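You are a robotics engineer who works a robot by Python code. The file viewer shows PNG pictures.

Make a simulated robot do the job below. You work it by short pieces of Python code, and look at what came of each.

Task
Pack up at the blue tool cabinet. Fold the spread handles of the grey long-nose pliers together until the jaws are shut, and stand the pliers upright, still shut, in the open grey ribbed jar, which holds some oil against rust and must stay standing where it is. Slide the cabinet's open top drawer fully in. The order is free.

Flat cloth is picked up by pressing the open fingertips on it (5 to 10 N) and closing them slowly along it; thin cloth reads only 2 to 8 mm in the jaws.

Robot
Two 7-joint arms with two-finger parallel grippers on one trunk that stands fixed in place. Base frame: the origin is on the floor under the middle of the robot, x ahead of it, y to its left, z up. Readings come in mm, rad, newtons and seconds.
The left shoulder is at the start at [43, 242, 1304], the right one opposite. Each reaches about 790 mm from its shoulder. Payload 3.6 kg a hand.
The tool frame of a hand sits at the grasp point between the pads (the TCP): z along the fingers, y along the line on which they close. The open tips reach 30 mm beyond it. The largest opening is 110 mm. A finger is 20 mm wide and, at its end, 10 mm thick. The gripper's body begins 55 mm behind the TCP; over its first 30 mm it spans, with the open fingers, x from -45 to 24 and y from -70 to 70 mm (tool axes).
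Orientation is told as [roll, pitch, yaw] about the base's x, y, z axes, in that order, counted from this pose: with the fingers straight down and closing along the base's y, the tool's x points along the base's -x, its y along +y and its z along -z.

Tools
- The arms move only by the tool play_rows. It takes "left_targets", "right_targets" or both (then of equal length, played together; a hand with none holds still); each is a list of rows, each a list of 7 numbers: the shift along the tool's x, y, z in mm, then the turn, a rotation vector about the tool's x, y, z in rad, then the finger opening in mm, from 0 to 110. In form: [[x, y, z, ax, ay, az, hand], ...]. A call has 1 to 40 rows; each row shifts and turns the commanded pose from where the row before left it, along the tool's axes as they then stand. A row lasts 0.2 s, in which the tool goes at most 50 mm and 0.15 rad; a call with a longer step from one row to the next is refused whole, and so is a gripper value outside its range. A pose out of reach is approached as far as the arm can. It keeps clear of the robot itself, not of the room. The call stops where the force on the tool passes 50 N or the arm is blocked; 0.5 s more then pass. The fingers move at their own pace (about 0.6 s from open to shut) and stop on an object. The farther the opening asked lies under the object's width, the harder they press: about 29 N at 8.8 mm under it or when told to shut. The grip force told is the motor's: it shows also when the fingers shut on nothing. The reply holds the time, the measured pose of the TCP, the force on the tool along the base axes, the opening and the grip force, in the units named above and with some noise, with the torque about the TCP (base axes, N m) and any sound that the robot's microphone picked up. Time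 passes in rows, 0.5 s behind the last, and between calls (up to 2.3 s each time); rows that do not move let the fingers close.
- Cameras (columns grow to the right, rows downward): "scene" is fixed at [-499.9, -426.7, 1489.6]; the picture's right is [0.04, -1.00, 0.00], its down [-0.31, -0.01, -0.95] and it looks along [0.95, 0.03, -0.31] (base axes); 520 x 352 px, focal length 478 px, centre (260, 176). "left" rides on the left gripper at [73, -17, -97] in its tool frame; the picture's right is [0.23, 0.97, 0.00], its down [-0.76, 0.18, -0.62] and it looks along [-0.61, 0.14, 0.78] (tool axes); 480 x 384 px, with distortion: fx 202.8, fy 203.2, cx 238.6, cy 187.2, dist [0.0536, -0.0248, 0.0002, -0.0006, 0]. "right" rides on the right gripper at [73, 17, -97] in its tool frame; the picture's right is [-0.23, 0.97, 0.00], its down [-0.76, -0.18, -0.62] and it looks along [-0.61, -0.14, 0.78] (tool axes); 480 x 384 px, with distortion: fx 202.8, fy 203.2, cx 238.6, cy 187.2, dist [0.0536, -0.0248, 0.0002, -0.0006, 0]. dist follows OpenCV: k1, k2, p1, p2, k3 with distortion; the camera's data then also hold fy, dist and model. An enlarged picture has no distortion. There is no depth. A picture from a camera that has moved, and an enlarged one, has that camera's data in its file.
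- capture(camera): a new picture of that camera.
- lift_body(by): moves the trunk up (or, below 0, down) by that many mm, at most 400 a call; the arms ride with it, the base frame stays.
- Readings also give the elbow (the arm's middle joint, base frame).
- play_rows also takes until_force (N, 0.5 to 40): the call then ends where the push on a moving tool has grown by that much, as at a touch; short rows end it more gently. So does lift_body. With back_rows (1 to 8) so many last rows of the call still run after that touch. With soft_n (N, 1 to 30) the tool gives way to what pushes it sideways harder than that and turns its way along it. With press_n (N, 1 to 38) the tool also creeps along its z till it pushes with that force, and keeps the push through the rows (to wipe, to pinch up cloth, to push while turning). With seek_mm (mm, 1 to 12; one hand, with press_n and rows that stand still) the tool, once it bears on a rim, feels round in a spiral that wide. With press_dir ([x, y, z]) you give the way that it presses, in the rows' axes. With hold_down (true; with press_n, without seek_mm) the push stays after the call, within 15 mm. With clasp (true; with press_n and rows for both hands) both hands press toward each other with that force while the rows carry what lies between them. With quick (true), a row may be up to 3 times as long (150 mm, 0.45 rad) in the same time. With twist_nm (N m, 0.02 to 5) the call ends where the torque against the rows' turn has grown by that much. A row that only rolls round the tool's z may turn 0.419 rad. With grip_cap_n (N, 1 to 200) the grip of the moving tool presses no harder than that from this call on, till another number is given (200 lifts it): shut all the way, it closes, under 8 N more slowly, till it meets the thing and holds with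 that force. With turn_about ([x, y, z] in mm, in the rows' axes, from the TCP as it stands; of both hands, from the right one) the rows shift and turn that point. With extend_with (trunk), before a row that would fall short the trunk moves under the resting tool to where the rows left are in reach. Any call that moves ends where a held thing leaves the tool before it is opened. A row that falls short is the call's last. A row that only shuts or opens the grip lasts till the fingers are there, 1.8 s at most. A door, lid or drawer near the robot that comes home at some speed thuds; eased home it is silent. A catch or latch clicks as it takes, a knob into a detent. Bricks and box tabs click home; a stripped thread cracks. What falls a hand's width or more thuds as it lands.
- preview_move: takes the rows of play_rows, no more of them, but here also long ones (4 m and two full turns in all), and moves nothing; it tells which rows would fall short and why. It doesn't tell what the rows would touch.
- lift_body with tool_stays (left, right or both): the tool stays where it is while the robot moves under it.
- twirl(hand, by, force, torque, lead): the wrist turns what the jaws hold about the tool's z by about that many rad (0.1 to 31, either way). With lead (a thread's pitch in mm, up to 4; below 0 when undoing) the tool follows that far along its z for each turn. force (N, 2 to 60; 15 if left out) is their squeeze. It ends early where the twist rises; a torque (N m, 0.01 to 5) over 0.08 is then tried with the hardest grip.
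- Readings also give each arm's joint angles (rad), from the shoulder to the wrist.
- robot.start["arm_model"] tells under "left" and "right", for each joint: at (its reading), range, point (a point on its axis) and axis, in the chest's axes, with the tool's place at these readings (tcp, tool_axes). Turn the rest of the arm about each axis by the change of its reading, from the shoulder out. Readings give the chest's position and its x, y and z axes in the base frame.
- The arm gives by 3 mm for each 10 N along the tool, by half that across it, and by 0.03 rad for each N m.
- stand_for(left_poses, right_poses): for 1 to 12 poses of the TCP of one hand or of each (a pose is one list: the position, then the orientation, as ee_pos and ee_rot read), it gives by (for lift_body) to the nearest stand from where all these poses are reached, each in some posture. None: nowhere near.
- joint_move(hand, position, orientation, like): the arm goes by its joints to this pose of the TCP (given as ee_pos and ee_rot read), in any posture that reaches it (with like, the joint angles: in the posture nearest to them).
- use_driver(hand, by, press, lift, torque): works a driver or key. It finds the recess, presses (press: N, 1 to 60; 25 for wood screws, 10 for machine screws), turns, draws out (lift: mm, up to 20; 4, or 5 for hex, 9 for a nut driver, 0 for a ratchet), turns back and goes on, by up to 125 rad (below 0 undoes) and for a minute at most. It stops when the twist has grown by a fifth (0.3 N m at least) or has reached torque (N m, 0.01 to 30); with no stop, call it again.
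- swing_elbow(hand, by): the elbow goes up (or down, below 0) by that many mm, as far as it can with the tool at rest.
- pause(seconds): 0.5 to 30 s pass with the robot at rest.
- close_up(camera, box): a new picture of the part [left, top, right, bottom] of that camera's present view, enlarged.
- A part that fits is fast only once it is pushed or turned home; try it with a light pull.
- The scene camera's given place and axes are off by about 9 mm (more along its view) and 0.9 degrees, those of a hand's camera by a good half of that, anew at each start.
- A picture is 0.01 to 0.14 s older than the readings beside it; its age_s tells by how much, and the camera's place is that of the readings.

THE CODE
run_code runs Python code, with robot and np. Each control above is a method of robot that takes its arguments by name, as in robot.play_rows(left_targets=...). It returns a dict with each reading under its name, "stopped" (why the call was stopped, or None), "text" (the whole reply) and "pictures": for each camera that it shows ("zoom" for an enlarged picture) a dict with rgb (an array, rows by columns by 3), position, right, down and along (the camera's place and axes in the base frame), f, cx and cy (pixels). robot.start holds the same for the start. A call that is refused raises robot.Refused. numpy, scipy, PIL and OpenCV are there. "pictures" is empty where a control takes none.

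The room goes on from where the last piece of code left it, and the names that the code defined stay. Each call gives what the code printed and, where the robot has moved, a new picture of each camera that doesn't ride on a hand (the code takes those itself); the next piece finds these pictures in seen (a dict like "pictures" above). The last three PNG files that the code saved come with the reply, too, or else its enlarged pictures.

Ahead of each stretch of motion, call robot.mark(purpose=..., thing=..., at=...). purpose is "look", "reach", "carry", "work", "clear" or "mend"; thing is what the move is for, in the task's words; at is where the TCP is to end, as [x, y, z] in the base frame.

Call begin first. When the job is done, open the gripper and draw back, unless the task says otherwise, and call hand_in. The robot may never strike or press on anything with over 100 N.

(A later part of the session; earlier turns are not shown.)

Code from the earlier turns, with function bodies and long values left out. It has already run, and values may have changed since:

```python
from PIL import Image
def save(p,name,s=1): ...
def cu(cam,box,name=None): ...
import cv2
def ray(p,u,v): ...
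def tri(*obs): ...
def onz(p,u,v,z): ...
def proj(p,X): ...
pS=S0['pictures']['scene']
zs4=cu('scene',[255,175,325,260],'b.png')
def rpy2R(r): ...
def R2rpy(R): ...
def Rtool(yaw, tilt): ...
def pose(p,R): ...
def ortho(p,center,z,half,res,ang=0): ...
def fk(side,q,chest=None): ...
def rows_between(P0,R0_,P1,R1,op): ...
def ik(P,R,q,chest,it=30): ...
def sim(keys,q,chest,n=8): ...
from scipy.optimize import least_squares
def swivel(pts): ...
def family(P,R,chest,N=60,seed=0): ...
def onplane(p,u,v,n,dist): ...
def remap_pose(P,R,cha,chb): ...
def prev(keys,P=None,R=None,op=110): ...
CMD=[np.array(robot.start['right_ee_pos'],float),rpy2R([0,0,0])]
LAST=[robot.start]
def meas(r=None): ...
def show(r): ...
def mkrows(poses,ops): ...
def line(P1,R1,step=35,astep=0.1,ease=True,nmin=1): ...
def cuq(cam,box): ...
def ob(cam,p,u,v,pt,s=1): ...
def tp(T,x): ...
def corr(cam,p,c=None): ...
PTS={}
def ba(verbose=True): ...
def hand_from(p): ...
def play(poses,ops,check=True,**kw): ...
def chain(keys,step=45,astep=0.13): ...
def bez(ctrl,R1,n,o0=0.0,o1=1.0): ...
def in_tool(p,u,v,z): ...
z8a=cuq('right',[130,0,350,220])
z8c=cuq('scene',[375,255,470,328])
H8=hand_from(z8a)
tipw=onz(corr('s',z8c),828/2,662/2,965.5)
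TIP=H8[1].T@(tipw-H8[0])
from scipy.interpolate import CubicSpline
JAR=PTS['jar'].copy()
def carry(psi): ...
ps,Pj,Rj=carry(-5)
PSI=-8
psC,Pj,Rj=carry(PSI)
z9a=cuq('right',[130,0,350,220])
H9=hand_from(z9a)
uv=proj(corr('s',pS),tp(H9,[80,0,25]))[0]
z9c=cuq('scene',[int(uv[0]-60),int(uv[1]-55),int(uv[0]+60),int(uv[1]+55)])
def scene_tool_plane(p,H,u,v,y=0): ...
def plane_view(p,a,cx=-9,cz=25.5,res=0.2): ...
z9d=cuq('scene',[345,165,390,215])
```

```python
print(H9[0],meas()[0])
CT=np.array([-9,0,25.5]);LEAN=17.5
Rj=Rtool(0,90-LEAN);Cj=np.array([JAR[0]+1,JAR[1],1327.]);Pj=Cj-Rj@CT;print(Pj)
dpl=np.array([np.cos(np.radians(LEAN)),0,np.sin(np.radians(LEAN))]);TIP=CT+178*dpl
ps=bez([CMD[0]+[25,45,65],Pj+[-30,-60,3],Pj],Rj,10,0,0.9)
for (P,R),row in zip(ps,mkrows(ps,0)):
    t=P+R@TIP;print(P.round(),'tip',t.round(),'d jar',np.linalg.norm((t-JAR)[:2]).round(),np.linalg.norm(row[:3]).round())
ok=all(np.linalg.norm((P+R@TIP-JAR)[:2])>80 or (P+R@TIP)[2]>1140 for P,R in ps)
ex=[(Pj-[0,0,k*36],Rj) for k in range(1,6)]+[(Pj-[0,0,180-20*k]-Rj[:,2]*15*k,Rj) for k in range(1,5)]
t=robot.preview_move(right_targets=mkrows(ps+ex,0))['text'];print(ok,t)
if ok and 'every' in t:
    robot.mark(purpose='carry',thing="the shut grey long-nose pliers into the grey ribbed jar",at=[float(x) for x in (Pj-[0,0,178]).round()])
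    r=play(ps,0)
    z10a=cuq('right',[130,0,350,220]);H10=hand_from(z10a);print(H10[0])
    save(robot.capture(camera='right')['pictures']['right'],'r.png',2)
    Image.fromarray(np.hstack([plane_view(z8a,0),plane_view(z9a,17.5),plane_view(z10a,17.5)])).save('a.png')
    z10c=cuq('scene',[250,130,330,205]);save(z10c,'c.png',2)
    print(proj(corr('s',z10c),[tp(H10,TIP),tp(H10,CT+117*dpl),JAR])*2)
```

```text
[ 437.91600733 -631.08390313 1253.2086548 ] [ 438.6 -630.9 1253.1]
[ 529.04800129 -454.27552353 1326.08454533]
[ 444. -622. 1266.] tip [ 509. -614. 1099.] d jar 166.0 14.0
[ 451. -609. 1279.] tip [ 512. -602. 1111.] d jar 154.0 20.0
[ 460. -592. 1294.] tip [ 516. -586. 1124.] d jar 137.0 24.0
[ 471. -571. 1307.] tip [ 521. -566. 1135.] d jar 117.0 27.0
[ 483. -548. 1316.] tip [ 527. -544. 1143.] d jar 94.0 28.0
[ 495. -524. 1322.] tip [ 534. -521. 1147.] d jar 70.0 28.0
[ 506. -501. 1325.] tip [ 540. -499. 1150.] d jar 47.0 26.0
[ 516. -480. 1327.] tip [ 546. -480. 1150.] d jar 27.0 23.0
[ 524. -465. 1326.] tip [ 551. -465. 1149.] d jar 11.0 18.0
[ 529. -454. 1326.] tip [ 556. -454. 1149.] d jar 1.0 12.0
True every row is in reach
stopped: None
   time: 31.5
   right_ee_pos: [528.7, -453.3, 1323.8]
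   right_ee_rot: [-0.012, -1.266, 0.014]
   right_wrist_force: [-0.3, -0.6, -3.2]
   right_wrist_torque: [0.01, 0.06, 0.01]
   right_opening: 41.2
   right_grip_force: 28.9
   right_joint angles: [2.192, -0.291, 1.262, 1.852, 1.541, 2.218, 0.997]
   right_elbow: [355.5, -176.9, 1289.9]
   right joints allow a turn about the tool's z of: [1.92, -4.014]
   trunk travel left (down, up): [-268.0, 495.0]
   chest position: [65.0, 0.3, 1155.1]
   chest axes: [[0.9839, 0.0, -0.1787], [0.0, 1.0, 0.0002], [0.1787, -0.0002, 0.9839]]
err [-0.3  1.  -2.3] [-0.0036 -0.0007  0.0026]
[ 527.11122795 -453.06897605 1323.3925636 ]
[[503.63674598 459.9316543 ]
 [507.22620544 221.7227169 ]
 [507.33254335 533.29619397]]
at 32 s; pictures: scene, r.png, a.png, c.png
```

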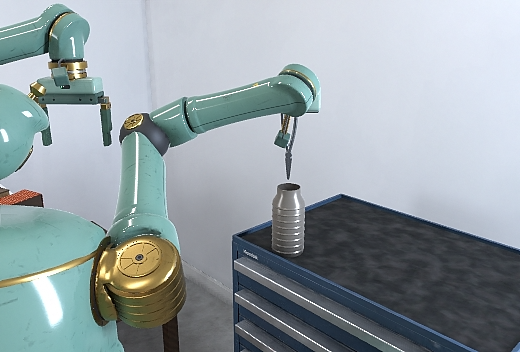

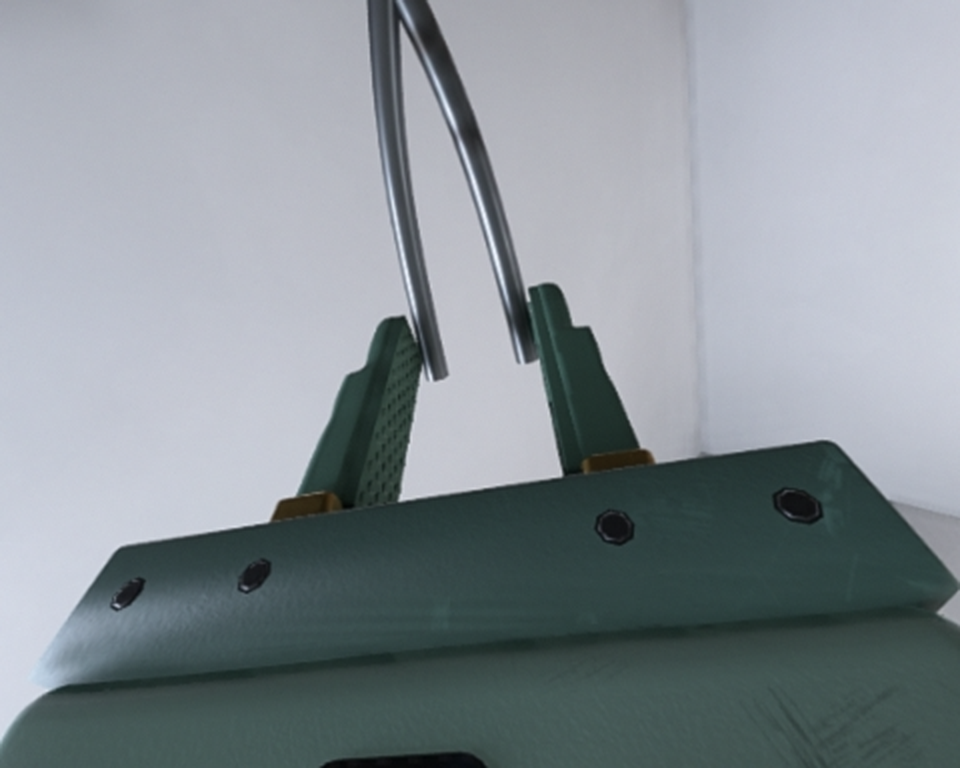

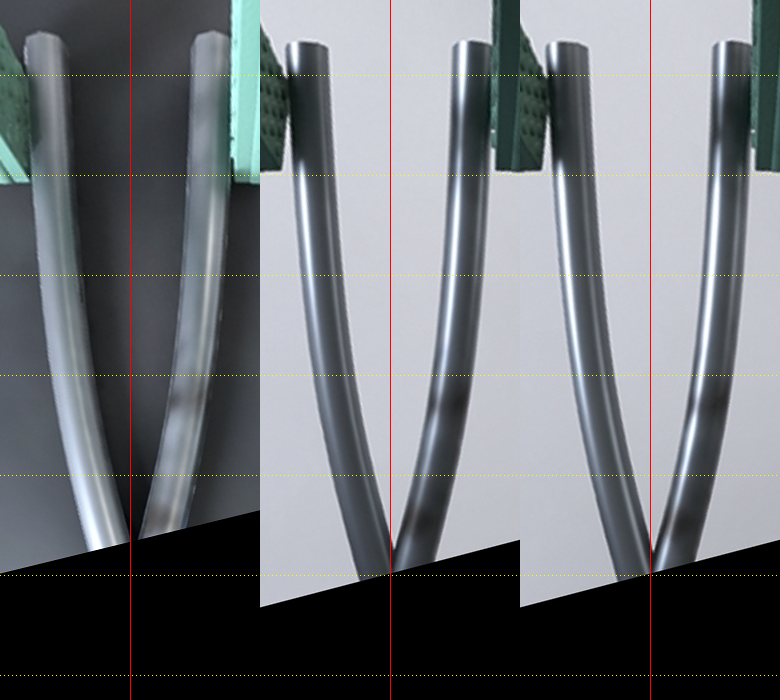

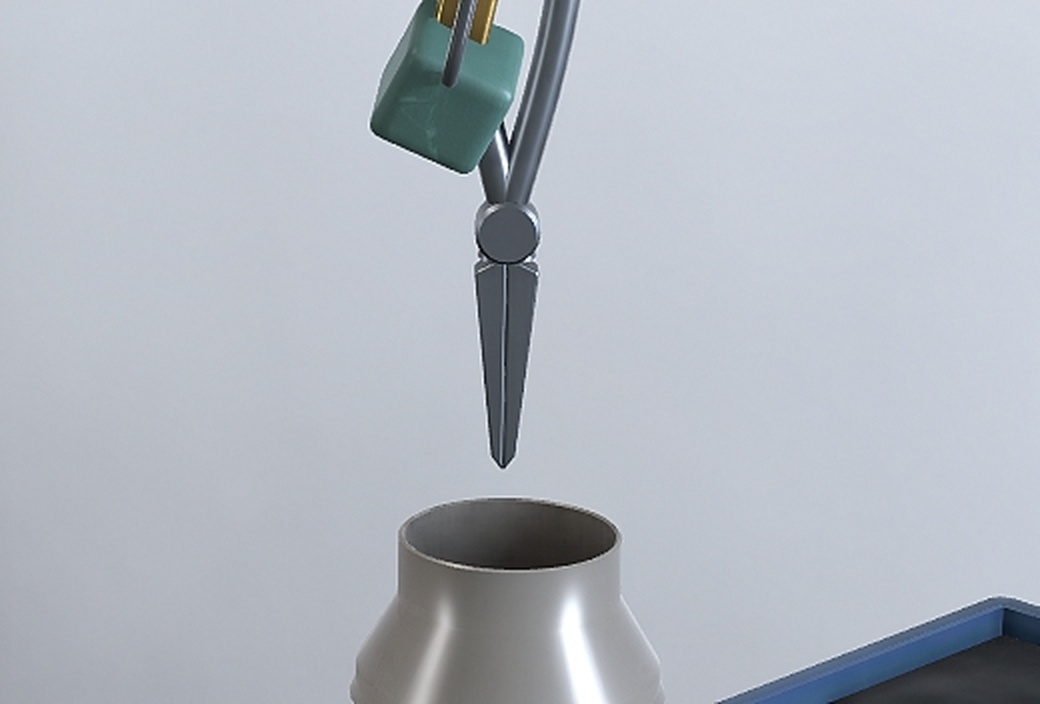

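```python
print(LAST[0]['left_wrist_force'],LAST[0]['left_ee_pos'])
ps=line(CMD[0]+[0.5,-1,-125],Rj,20,0.1,ease=False)
r=play(ps,0,until_force=4)
print(r['left_wrist_force'],r['left_ee_pos'])
p11=robot.capture(camera='right')['pictures']['right'];H11=hand_from(p11);print(tp(H11,CT),tp(H11,TIP))
z11a=cuq('right',[120,0,340,200]);save(z11a,'a.png',2)
z11c=cuq('scene',[240,140,340,230]);save(z11c,'c.png',2)
```

```text
[-0.3, -0.4, 0.3] [412.9, -27.6, 1291.6]
stopped: None
   time: 37.0
   right_ee_pos: [527.0, -454.8, 1199.0]
   right_ee_rot: [-0.01, -1.266, 0.012]
   right_wrist_force: [-0.4, 0.8, -1.6]
   right_wrist_torque: [-0.01, 0.04, -0.02]
   right_opening: 41.2
   right_grip_force: 28.6
   right_joint angles: [2.011, -0.33, 1.449, 2.087, 1.721, 2.244, 0.75]
   right_elbow: [378.4, -170.4, 1235.3]
   right joints allow a turn about the tool's z of: [2.269, -5.061]
   trunk travel left (down, up): [-268.0, 495.0]
   chest position: [65.2, 0.5, 1153.4]
   chest axes: [[0.9837, 0.0, -0.1796], [0.0, 1.0, 0.0002], [0.1796, -0.0002, 0.9837]]
err [-2.5  0.5 -2.1] [-0.003  -0.0007  0.0025]
[-1.0, -0.7, -0.5] [412.7, -27.6, 1291.6]
[ 553.38037388 -453.69957145 1200.49529984] [ 553.25361039 -454.00052863 1022.49559941]
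at 37 s; pictures: scene, a.png, c.png
```

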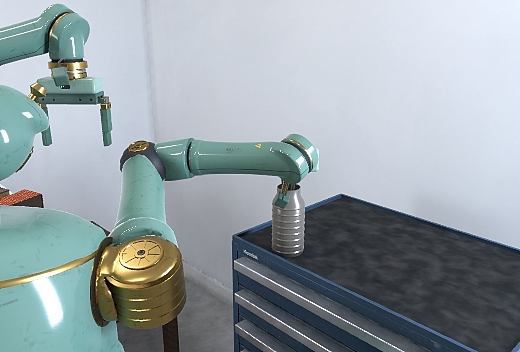

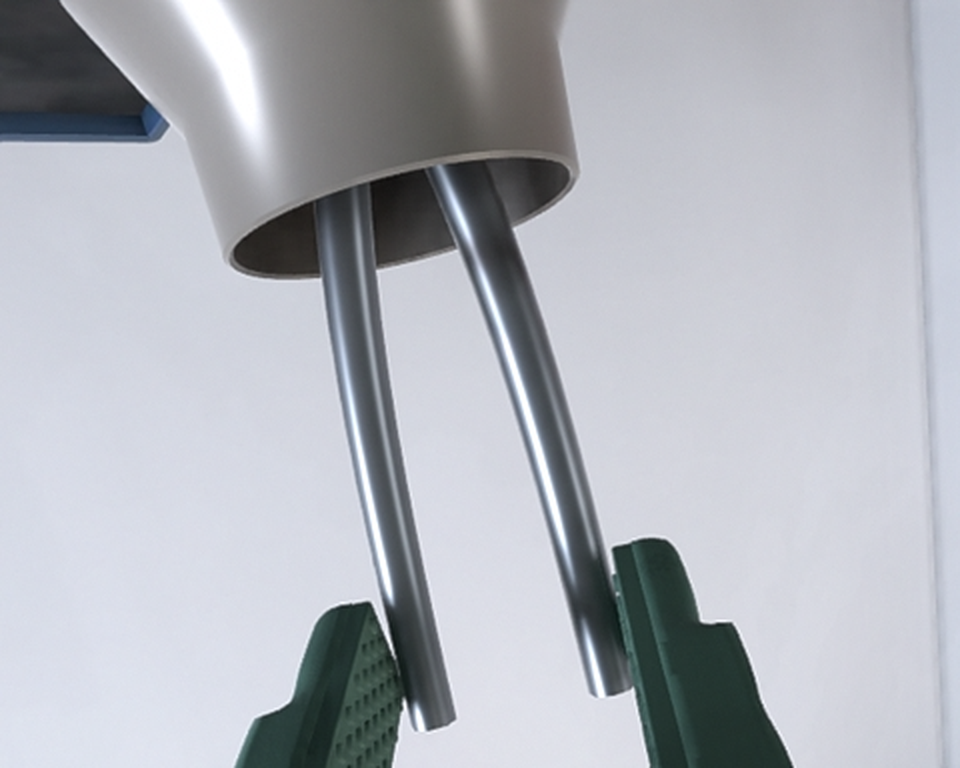

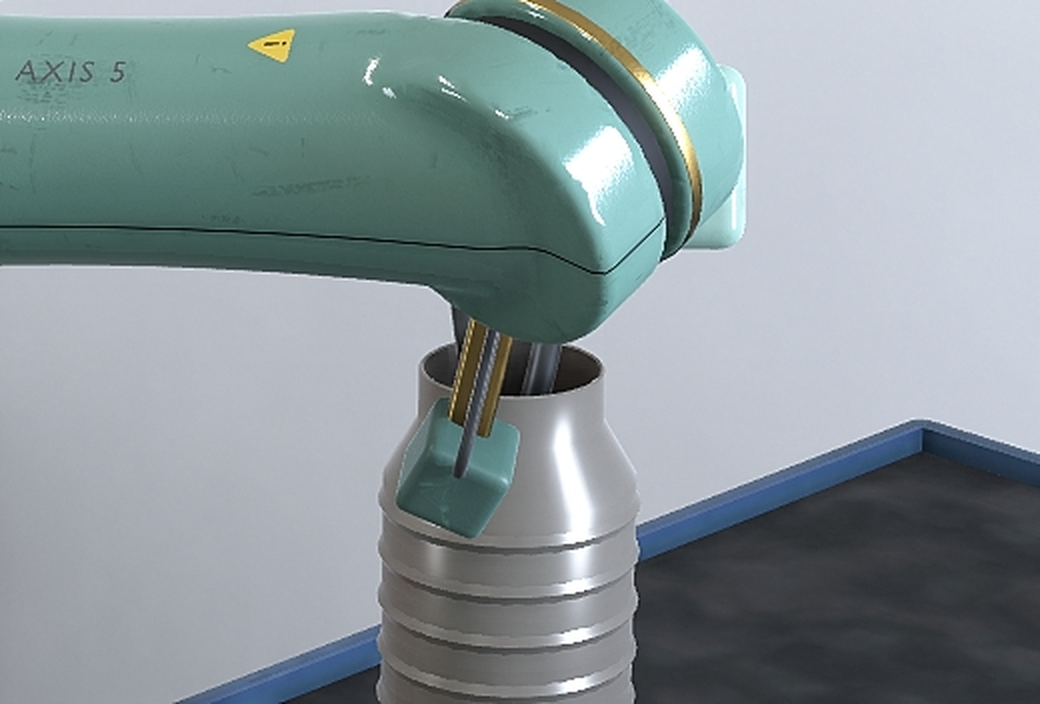

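```python
sc=corr('s',z10c);depth=(JAR-sc['position'])@sc['along'];D=111.5/z10c['f']*depth;print('outer dia',D)
pc=corr('r',z11a);o,d1=ray(pc,226/2,260/2);_,d2=ray(pc,579/2,170/2)
half=np.arccos(d1@d2)/2;dm=(d1+d2)/np.linalg.norm(d1+d2);print('dist',D/2/np.sin(half))
rimpx=np.array([(226,260),(240,237),(275,210),(330,185),(400,164),(470,152),(530,151),(565,157),(579,171),(566,197),(530,221),(420,260),(300,279),(255,277)])/2
def rr(x):
    out=[]
    for u,v in rimpx:
        th=np.linspace(0,2*np.pi,1440);C=np.c_[x[0]+D/2*np.cos(th),x[1]+D/2*np.sin(th),np.full(1440,x[2])]
        out.append(np.min(np.linalg.norm(proj(pc,C)-[u,v],axis=1)))
    return out
s=least_squares(rr,JAR,diff_step=1e-4);RIM=s.x;print(RIM,np.round(s.fun,1))
H=hand_from(z11a);print('contact',tp(H,CT),'finger corners',tp(H,[10,21,30]),tp(H,[10,-21,30]))
```

```text
outer dia 55.441577994813514
dist 147.336983800169
[ 559.22695344 -454.5376826  1126.92612834] [0.4 1.5 0.5 1.3 1.5 1.1 0.2 0.4 1.  0.7 1.4 1.1 0.7 0.6]
contact [ 553.38037388 -453.69957145 1200.49529984] finger corners [ 551.86609225 -432.73800362 1180.98710605] [ 552.02357168 -474.73764854 1181.05800579]
at 37 s; pictures: none, as the robot has not moved
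```

```python
P0=CMD[0].copy()
ps=[(P0+np.array([3.5,-0.8,0])*min(1,k/25)-[0,0,k],Rj) for k in (12,25,36,43,47,50,52)]
r=play(ps,0,until_force=3)
z12a=cuq('right',[140,40,340,220]);save(z12a,'a.png',2)
H=hand_from(z12a);print('contact',tp(H,CT),'tip',tp(H,TIP),'finger corners',tp(H,[10,21,30]),tp(H,[10,-21,30]))
```

```text
stopped: None
   time: 39.7
   right_ee_pos: [531.2, -454.9, 1148.0]
   right_ee_rot: [-0.01, -1.266, 0.012]
   right_wrist_force: [0.5, -0.4, -2.4]
   right_wrist_torque: [0.01, 0.06, -0.01]
   right_opening: 41.2
   right_grip_force: 28.6
   right_joint angles: [1.911, -0.33, 1.527, 2.119, 1.854, 2.236, 0.702]
   right_elbow: [387.0, -168.5, 1198.7]
   right joints allow a turn about the tool's z of: [2.443, -4.887]
   trunk travel left (down, up): [-268.0, 495.0]
   chest position: [65.2, 0.4, 1153.3]
   chest axes: [[0.9837, 0.0, -0.1796], [0.0, 1.0, 0.0003], [0.1796, -0.0003, 0.9837]]
err [-1.8  1.2 -1.1] [-0.003  -0.0007  0.0025]
contact [ 557.61588328 -455.11590364 1149.10931085] tip [ 557.75044722 -455.48346653  971.10974121] finger corners [ 556.13496994 -434.16130066 1129.59107554] [ 556.28289074 -476.1609504  1129.67791518]
at 40 s; pictures: scene, a.png
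```

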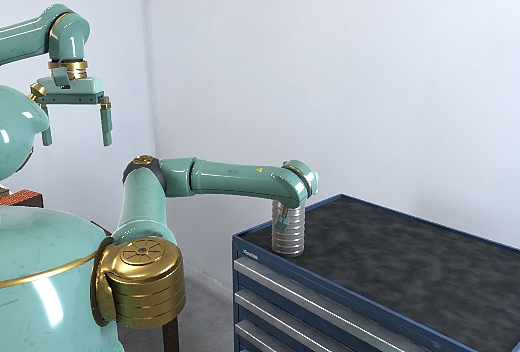

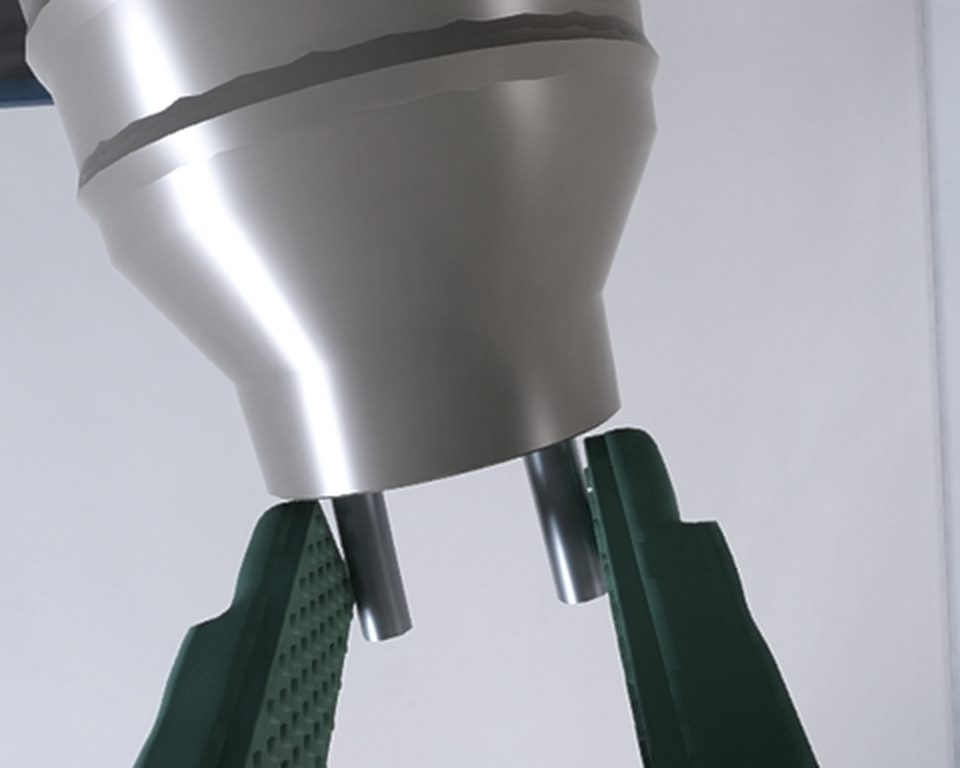

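```python
robot.mark(purpose='clear',thing="the grey long-nose pliers in the grey ribbed jar",at=[float(x) for x in CMD[0].round()])
ops=[33,36.5,40,43.5,47,54,62,70]
r=play([(CMD[0].copy(),CMD[1])]*len(ops),ops)
z13a=cuq('right',[140,40,340,220]);save(z13a,'a.png',2)
```

```text
stopped: None
   time: 42.3
   right_ee_pos: [531.4, -455.1, 1147.4]
   right_ee_rot: [-0.002, -1.265, 0.008]
   right_wrist_force: [0.3, -0.6, 0.3]
   right_mean force: [0.26, 0.16, -0.45]
   right_wrist_torque: [-0.03, 0.0, 0.0]
   right_opening: 69.8
   right_grip_force: 0.1
   right_joint angles: [1.909, -0.332, 1.529, 2.119, 1.854, 2.236, 0.703]
   right_elbow: [387.0, -168.5, 1198.7]
   right joints allow a turn about the tool's z of: [2.443, -4.887]
   trunk travel left (down, up): [-268.0, 495.0]
   chest position: [65.1, 0.6, 1153.4]
   chest axes: [[0.9838, 0.0, -0.1795], [0.0, 1.0, 0.0001], [0.1795, -0.0001, 0.9838]]
err [-1.6  1.  -1.7] [-0.0006  0.0004  0.0061]
at 42 s; pictures: scene, a.png
```

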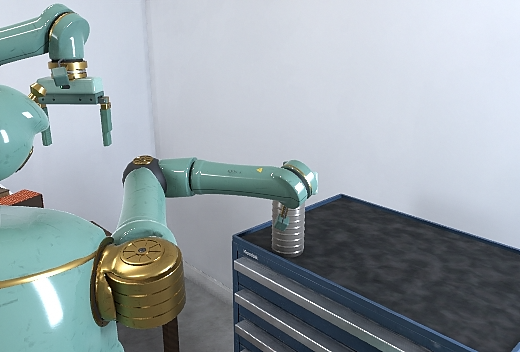

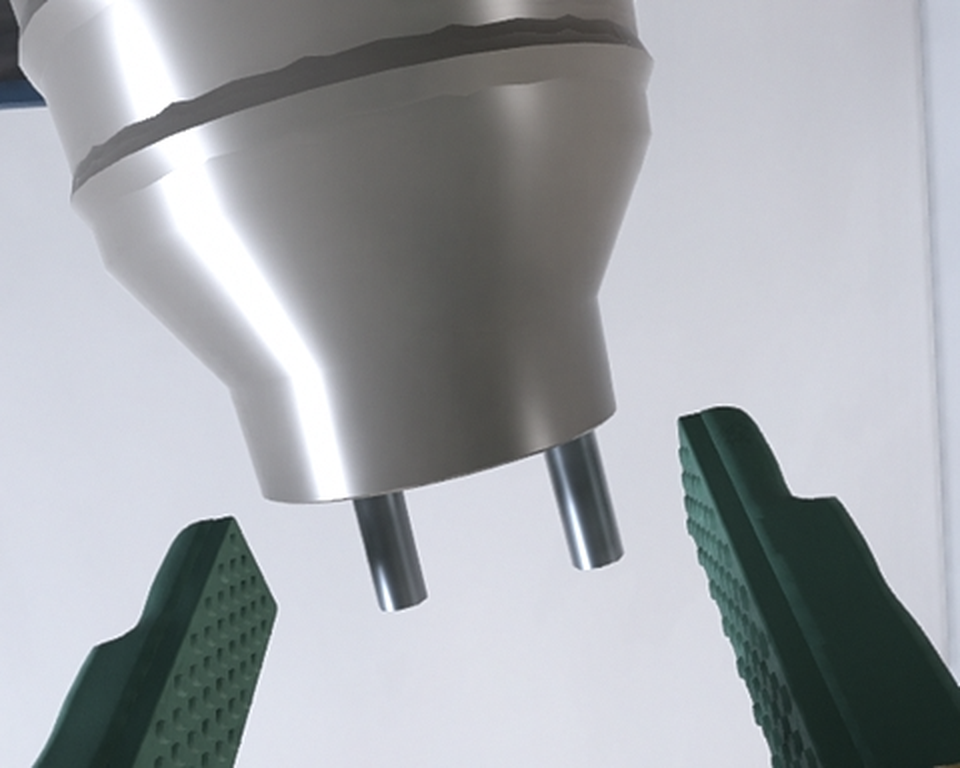

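```python
print('spacing held',np.linalg.norm(in_tool(z12a,387/2,633/2,24)-in_tool(z12a,582/2,596/2,24)),'free',np.linalg.norm(in_tool(z13a,403/2,603/2,25.5)-in_tool(z13a,599/2,561/2,25.5)))
Pe=np.array([445,-535,1240.])
ps=bez([CMD[0]+[-25,0,45],CMD[0]+[-65,-15,80],Pe],Rj,8)
print([tuple(p.round()) for p,_ in ps])
robot.mark(purpose='clear',thing="the grey long-nose pliers in the grey ribbed jar",at=[float(x) for x in Pe])
r=play(ps,[80,90,100,110,110,110,110,110])
z14a=cuq('right',[240,0,420,130]);save(z14a,'a.png',2)
z14b=cuq('scene',[255,165,325,260]);save(z14b,'b.png',2)
z14c=cuq('scene',[215,220,400,352]);save(z14c,'c.png',2)
```

```text
spacing held 33.10060422409234 free 32.80548734586944
[(np.float64(527.0), np.float64(-456.0), np.float64(1159.0)), (np.float64(517.0), np.float64(-458.0), np.float64(1174.0)), (np.float64(504.0), np.float64(-463.0), np.float64(1191.0)), (np.float64(488.0), np.float64(-472.0), np.float64(1207.0)), (np.float64(473.0), np.float64(-485.0), np.float64(1221.0)), (np.float64(460.0), np.float64(-503.0), np.float64(1231.0)), (np.float64(451.0), np.float64(-521.0), np.float64(1237.0)), (np.float64(445.0), np.float64(-535.0), np.float64(1240.0))]
stopped: None
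   time: 44.5
   right_ee_pos: [444.5, -534.8, 1239.7]
   right_ee_rot: [-0.007, -1.267, 0.01]
   right_wrist_force: [-1.0, -0.3, 0.4]
   right_wrist_torque: [0.0, -0.01, 0.01]
   right_opening: 109.5
   right_grip_force: 0.3
   right_joint angles: [2.297, -0.033, 1.47, 2.004, 1.276, 2.452, 0.372]
   right_elbow: [349.7, -257.6, 1317.9]
   right joints allow a turn about the tool's z of: [2.793, -3.491]
   trunk travel left (down, up): [-268.0, 495.0]
   chest position: [63.4, -0.8, 1156.0]
   chest axes: [[0.9841, 0.0, -0.1778], [0.0, 1.0, 0.0], [0.1778, 0.0, 0.9841]]
err [-0.5  0.2 -0.3] [-0.0021 -0.0016  0.0033]
at 44 s; pictures: scene, a.png, b.png, c.png
```

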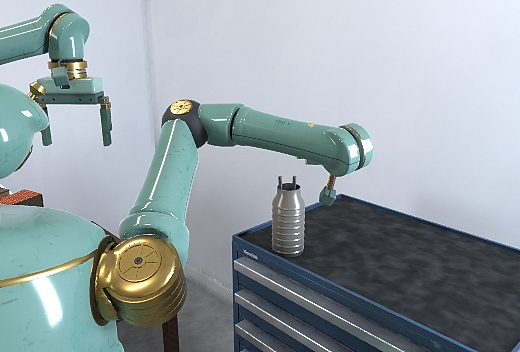

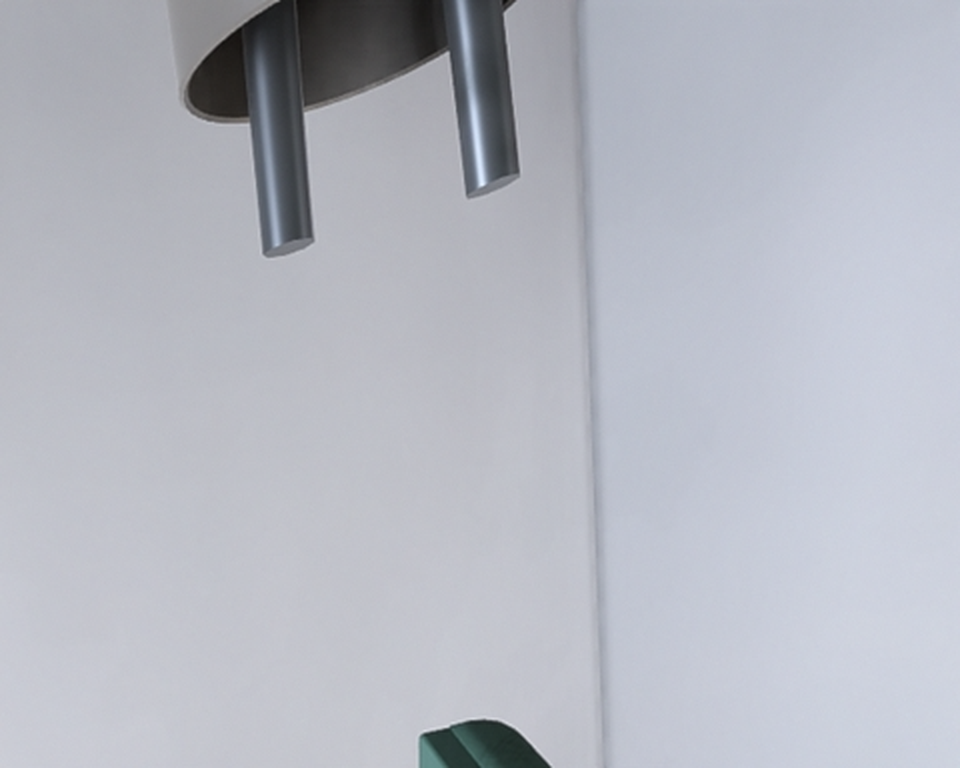

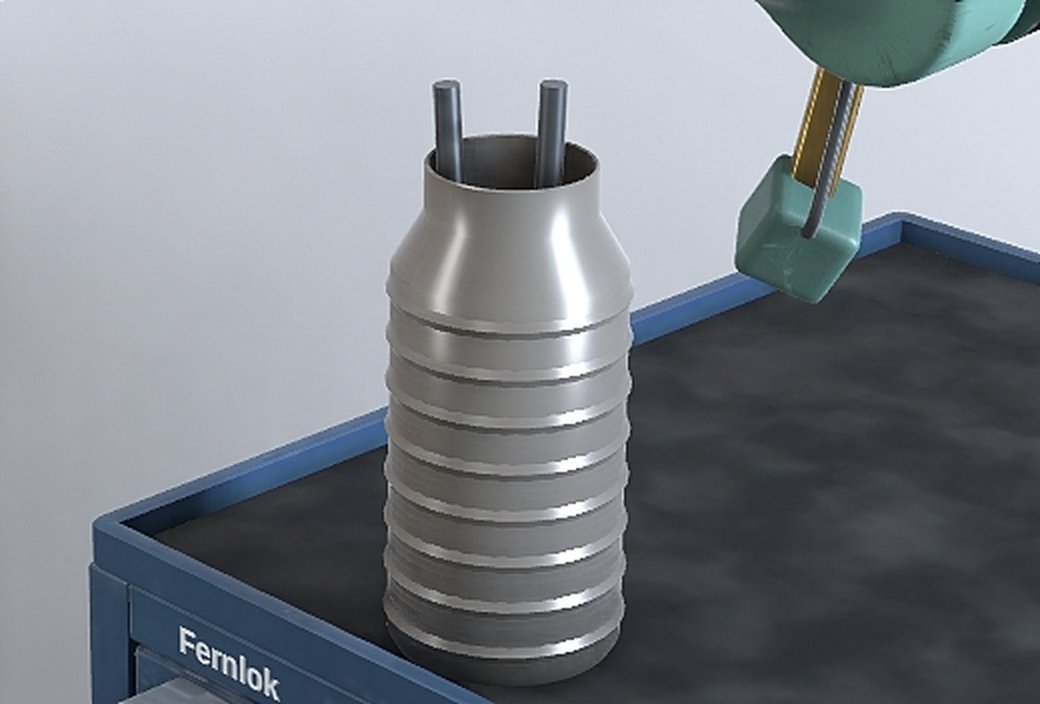

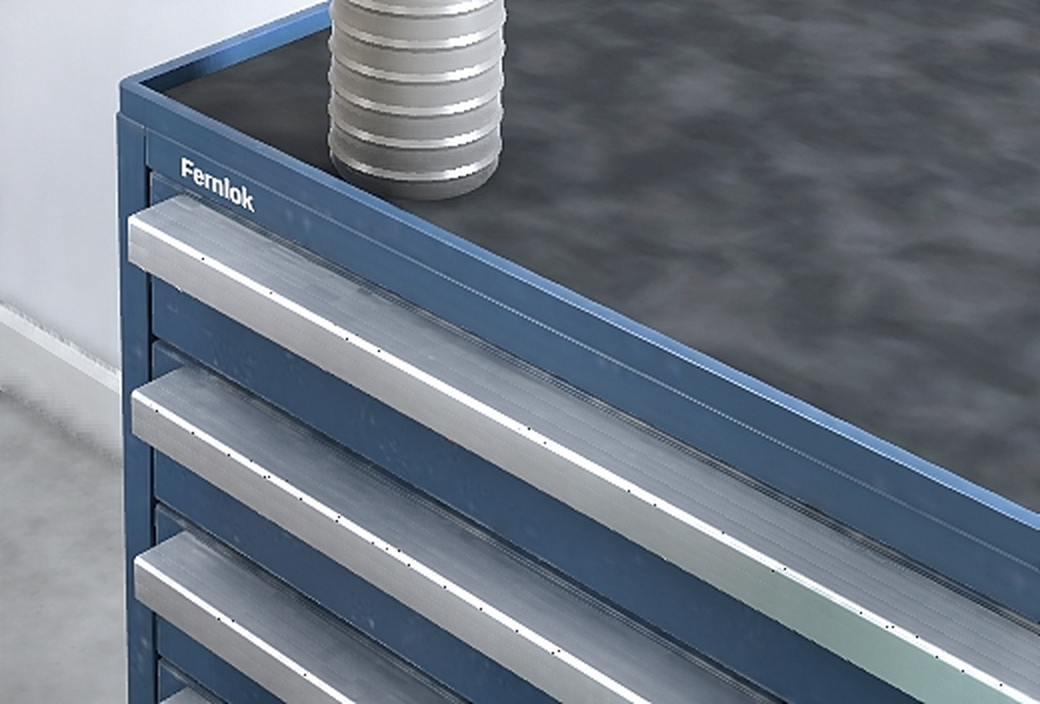

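```python
a=tri((corr('s',z14b),446/2,85/2),(corr('r',z14a),493/2,186/2));b=tri((corr('s',z14b),554/2,85/2),(corr('r',z14a),288/2,248/2))
print(a,b,np.linalg.norm(a[0]-b[0]))
print('jar before',onz(corr('s',zs4),256,49,1127),'after',onz(corr('s',z14b),512.5/2,162/2,1127))
```

```text
(array([ 559.7, -434.3, 1151.3]), [0.7, 0.7]) (array([ 557.9, -468.2, 1152. ]), [0.8, 0.8]) 33.95497018110896
jar before [ 554.1 -455.2 1127. ] after [ 554.  -455.1 1127. ]
at 44 s; pictures: none, as the robot has not moved
```

Request:
hand_in()

```text
Handed in.
```

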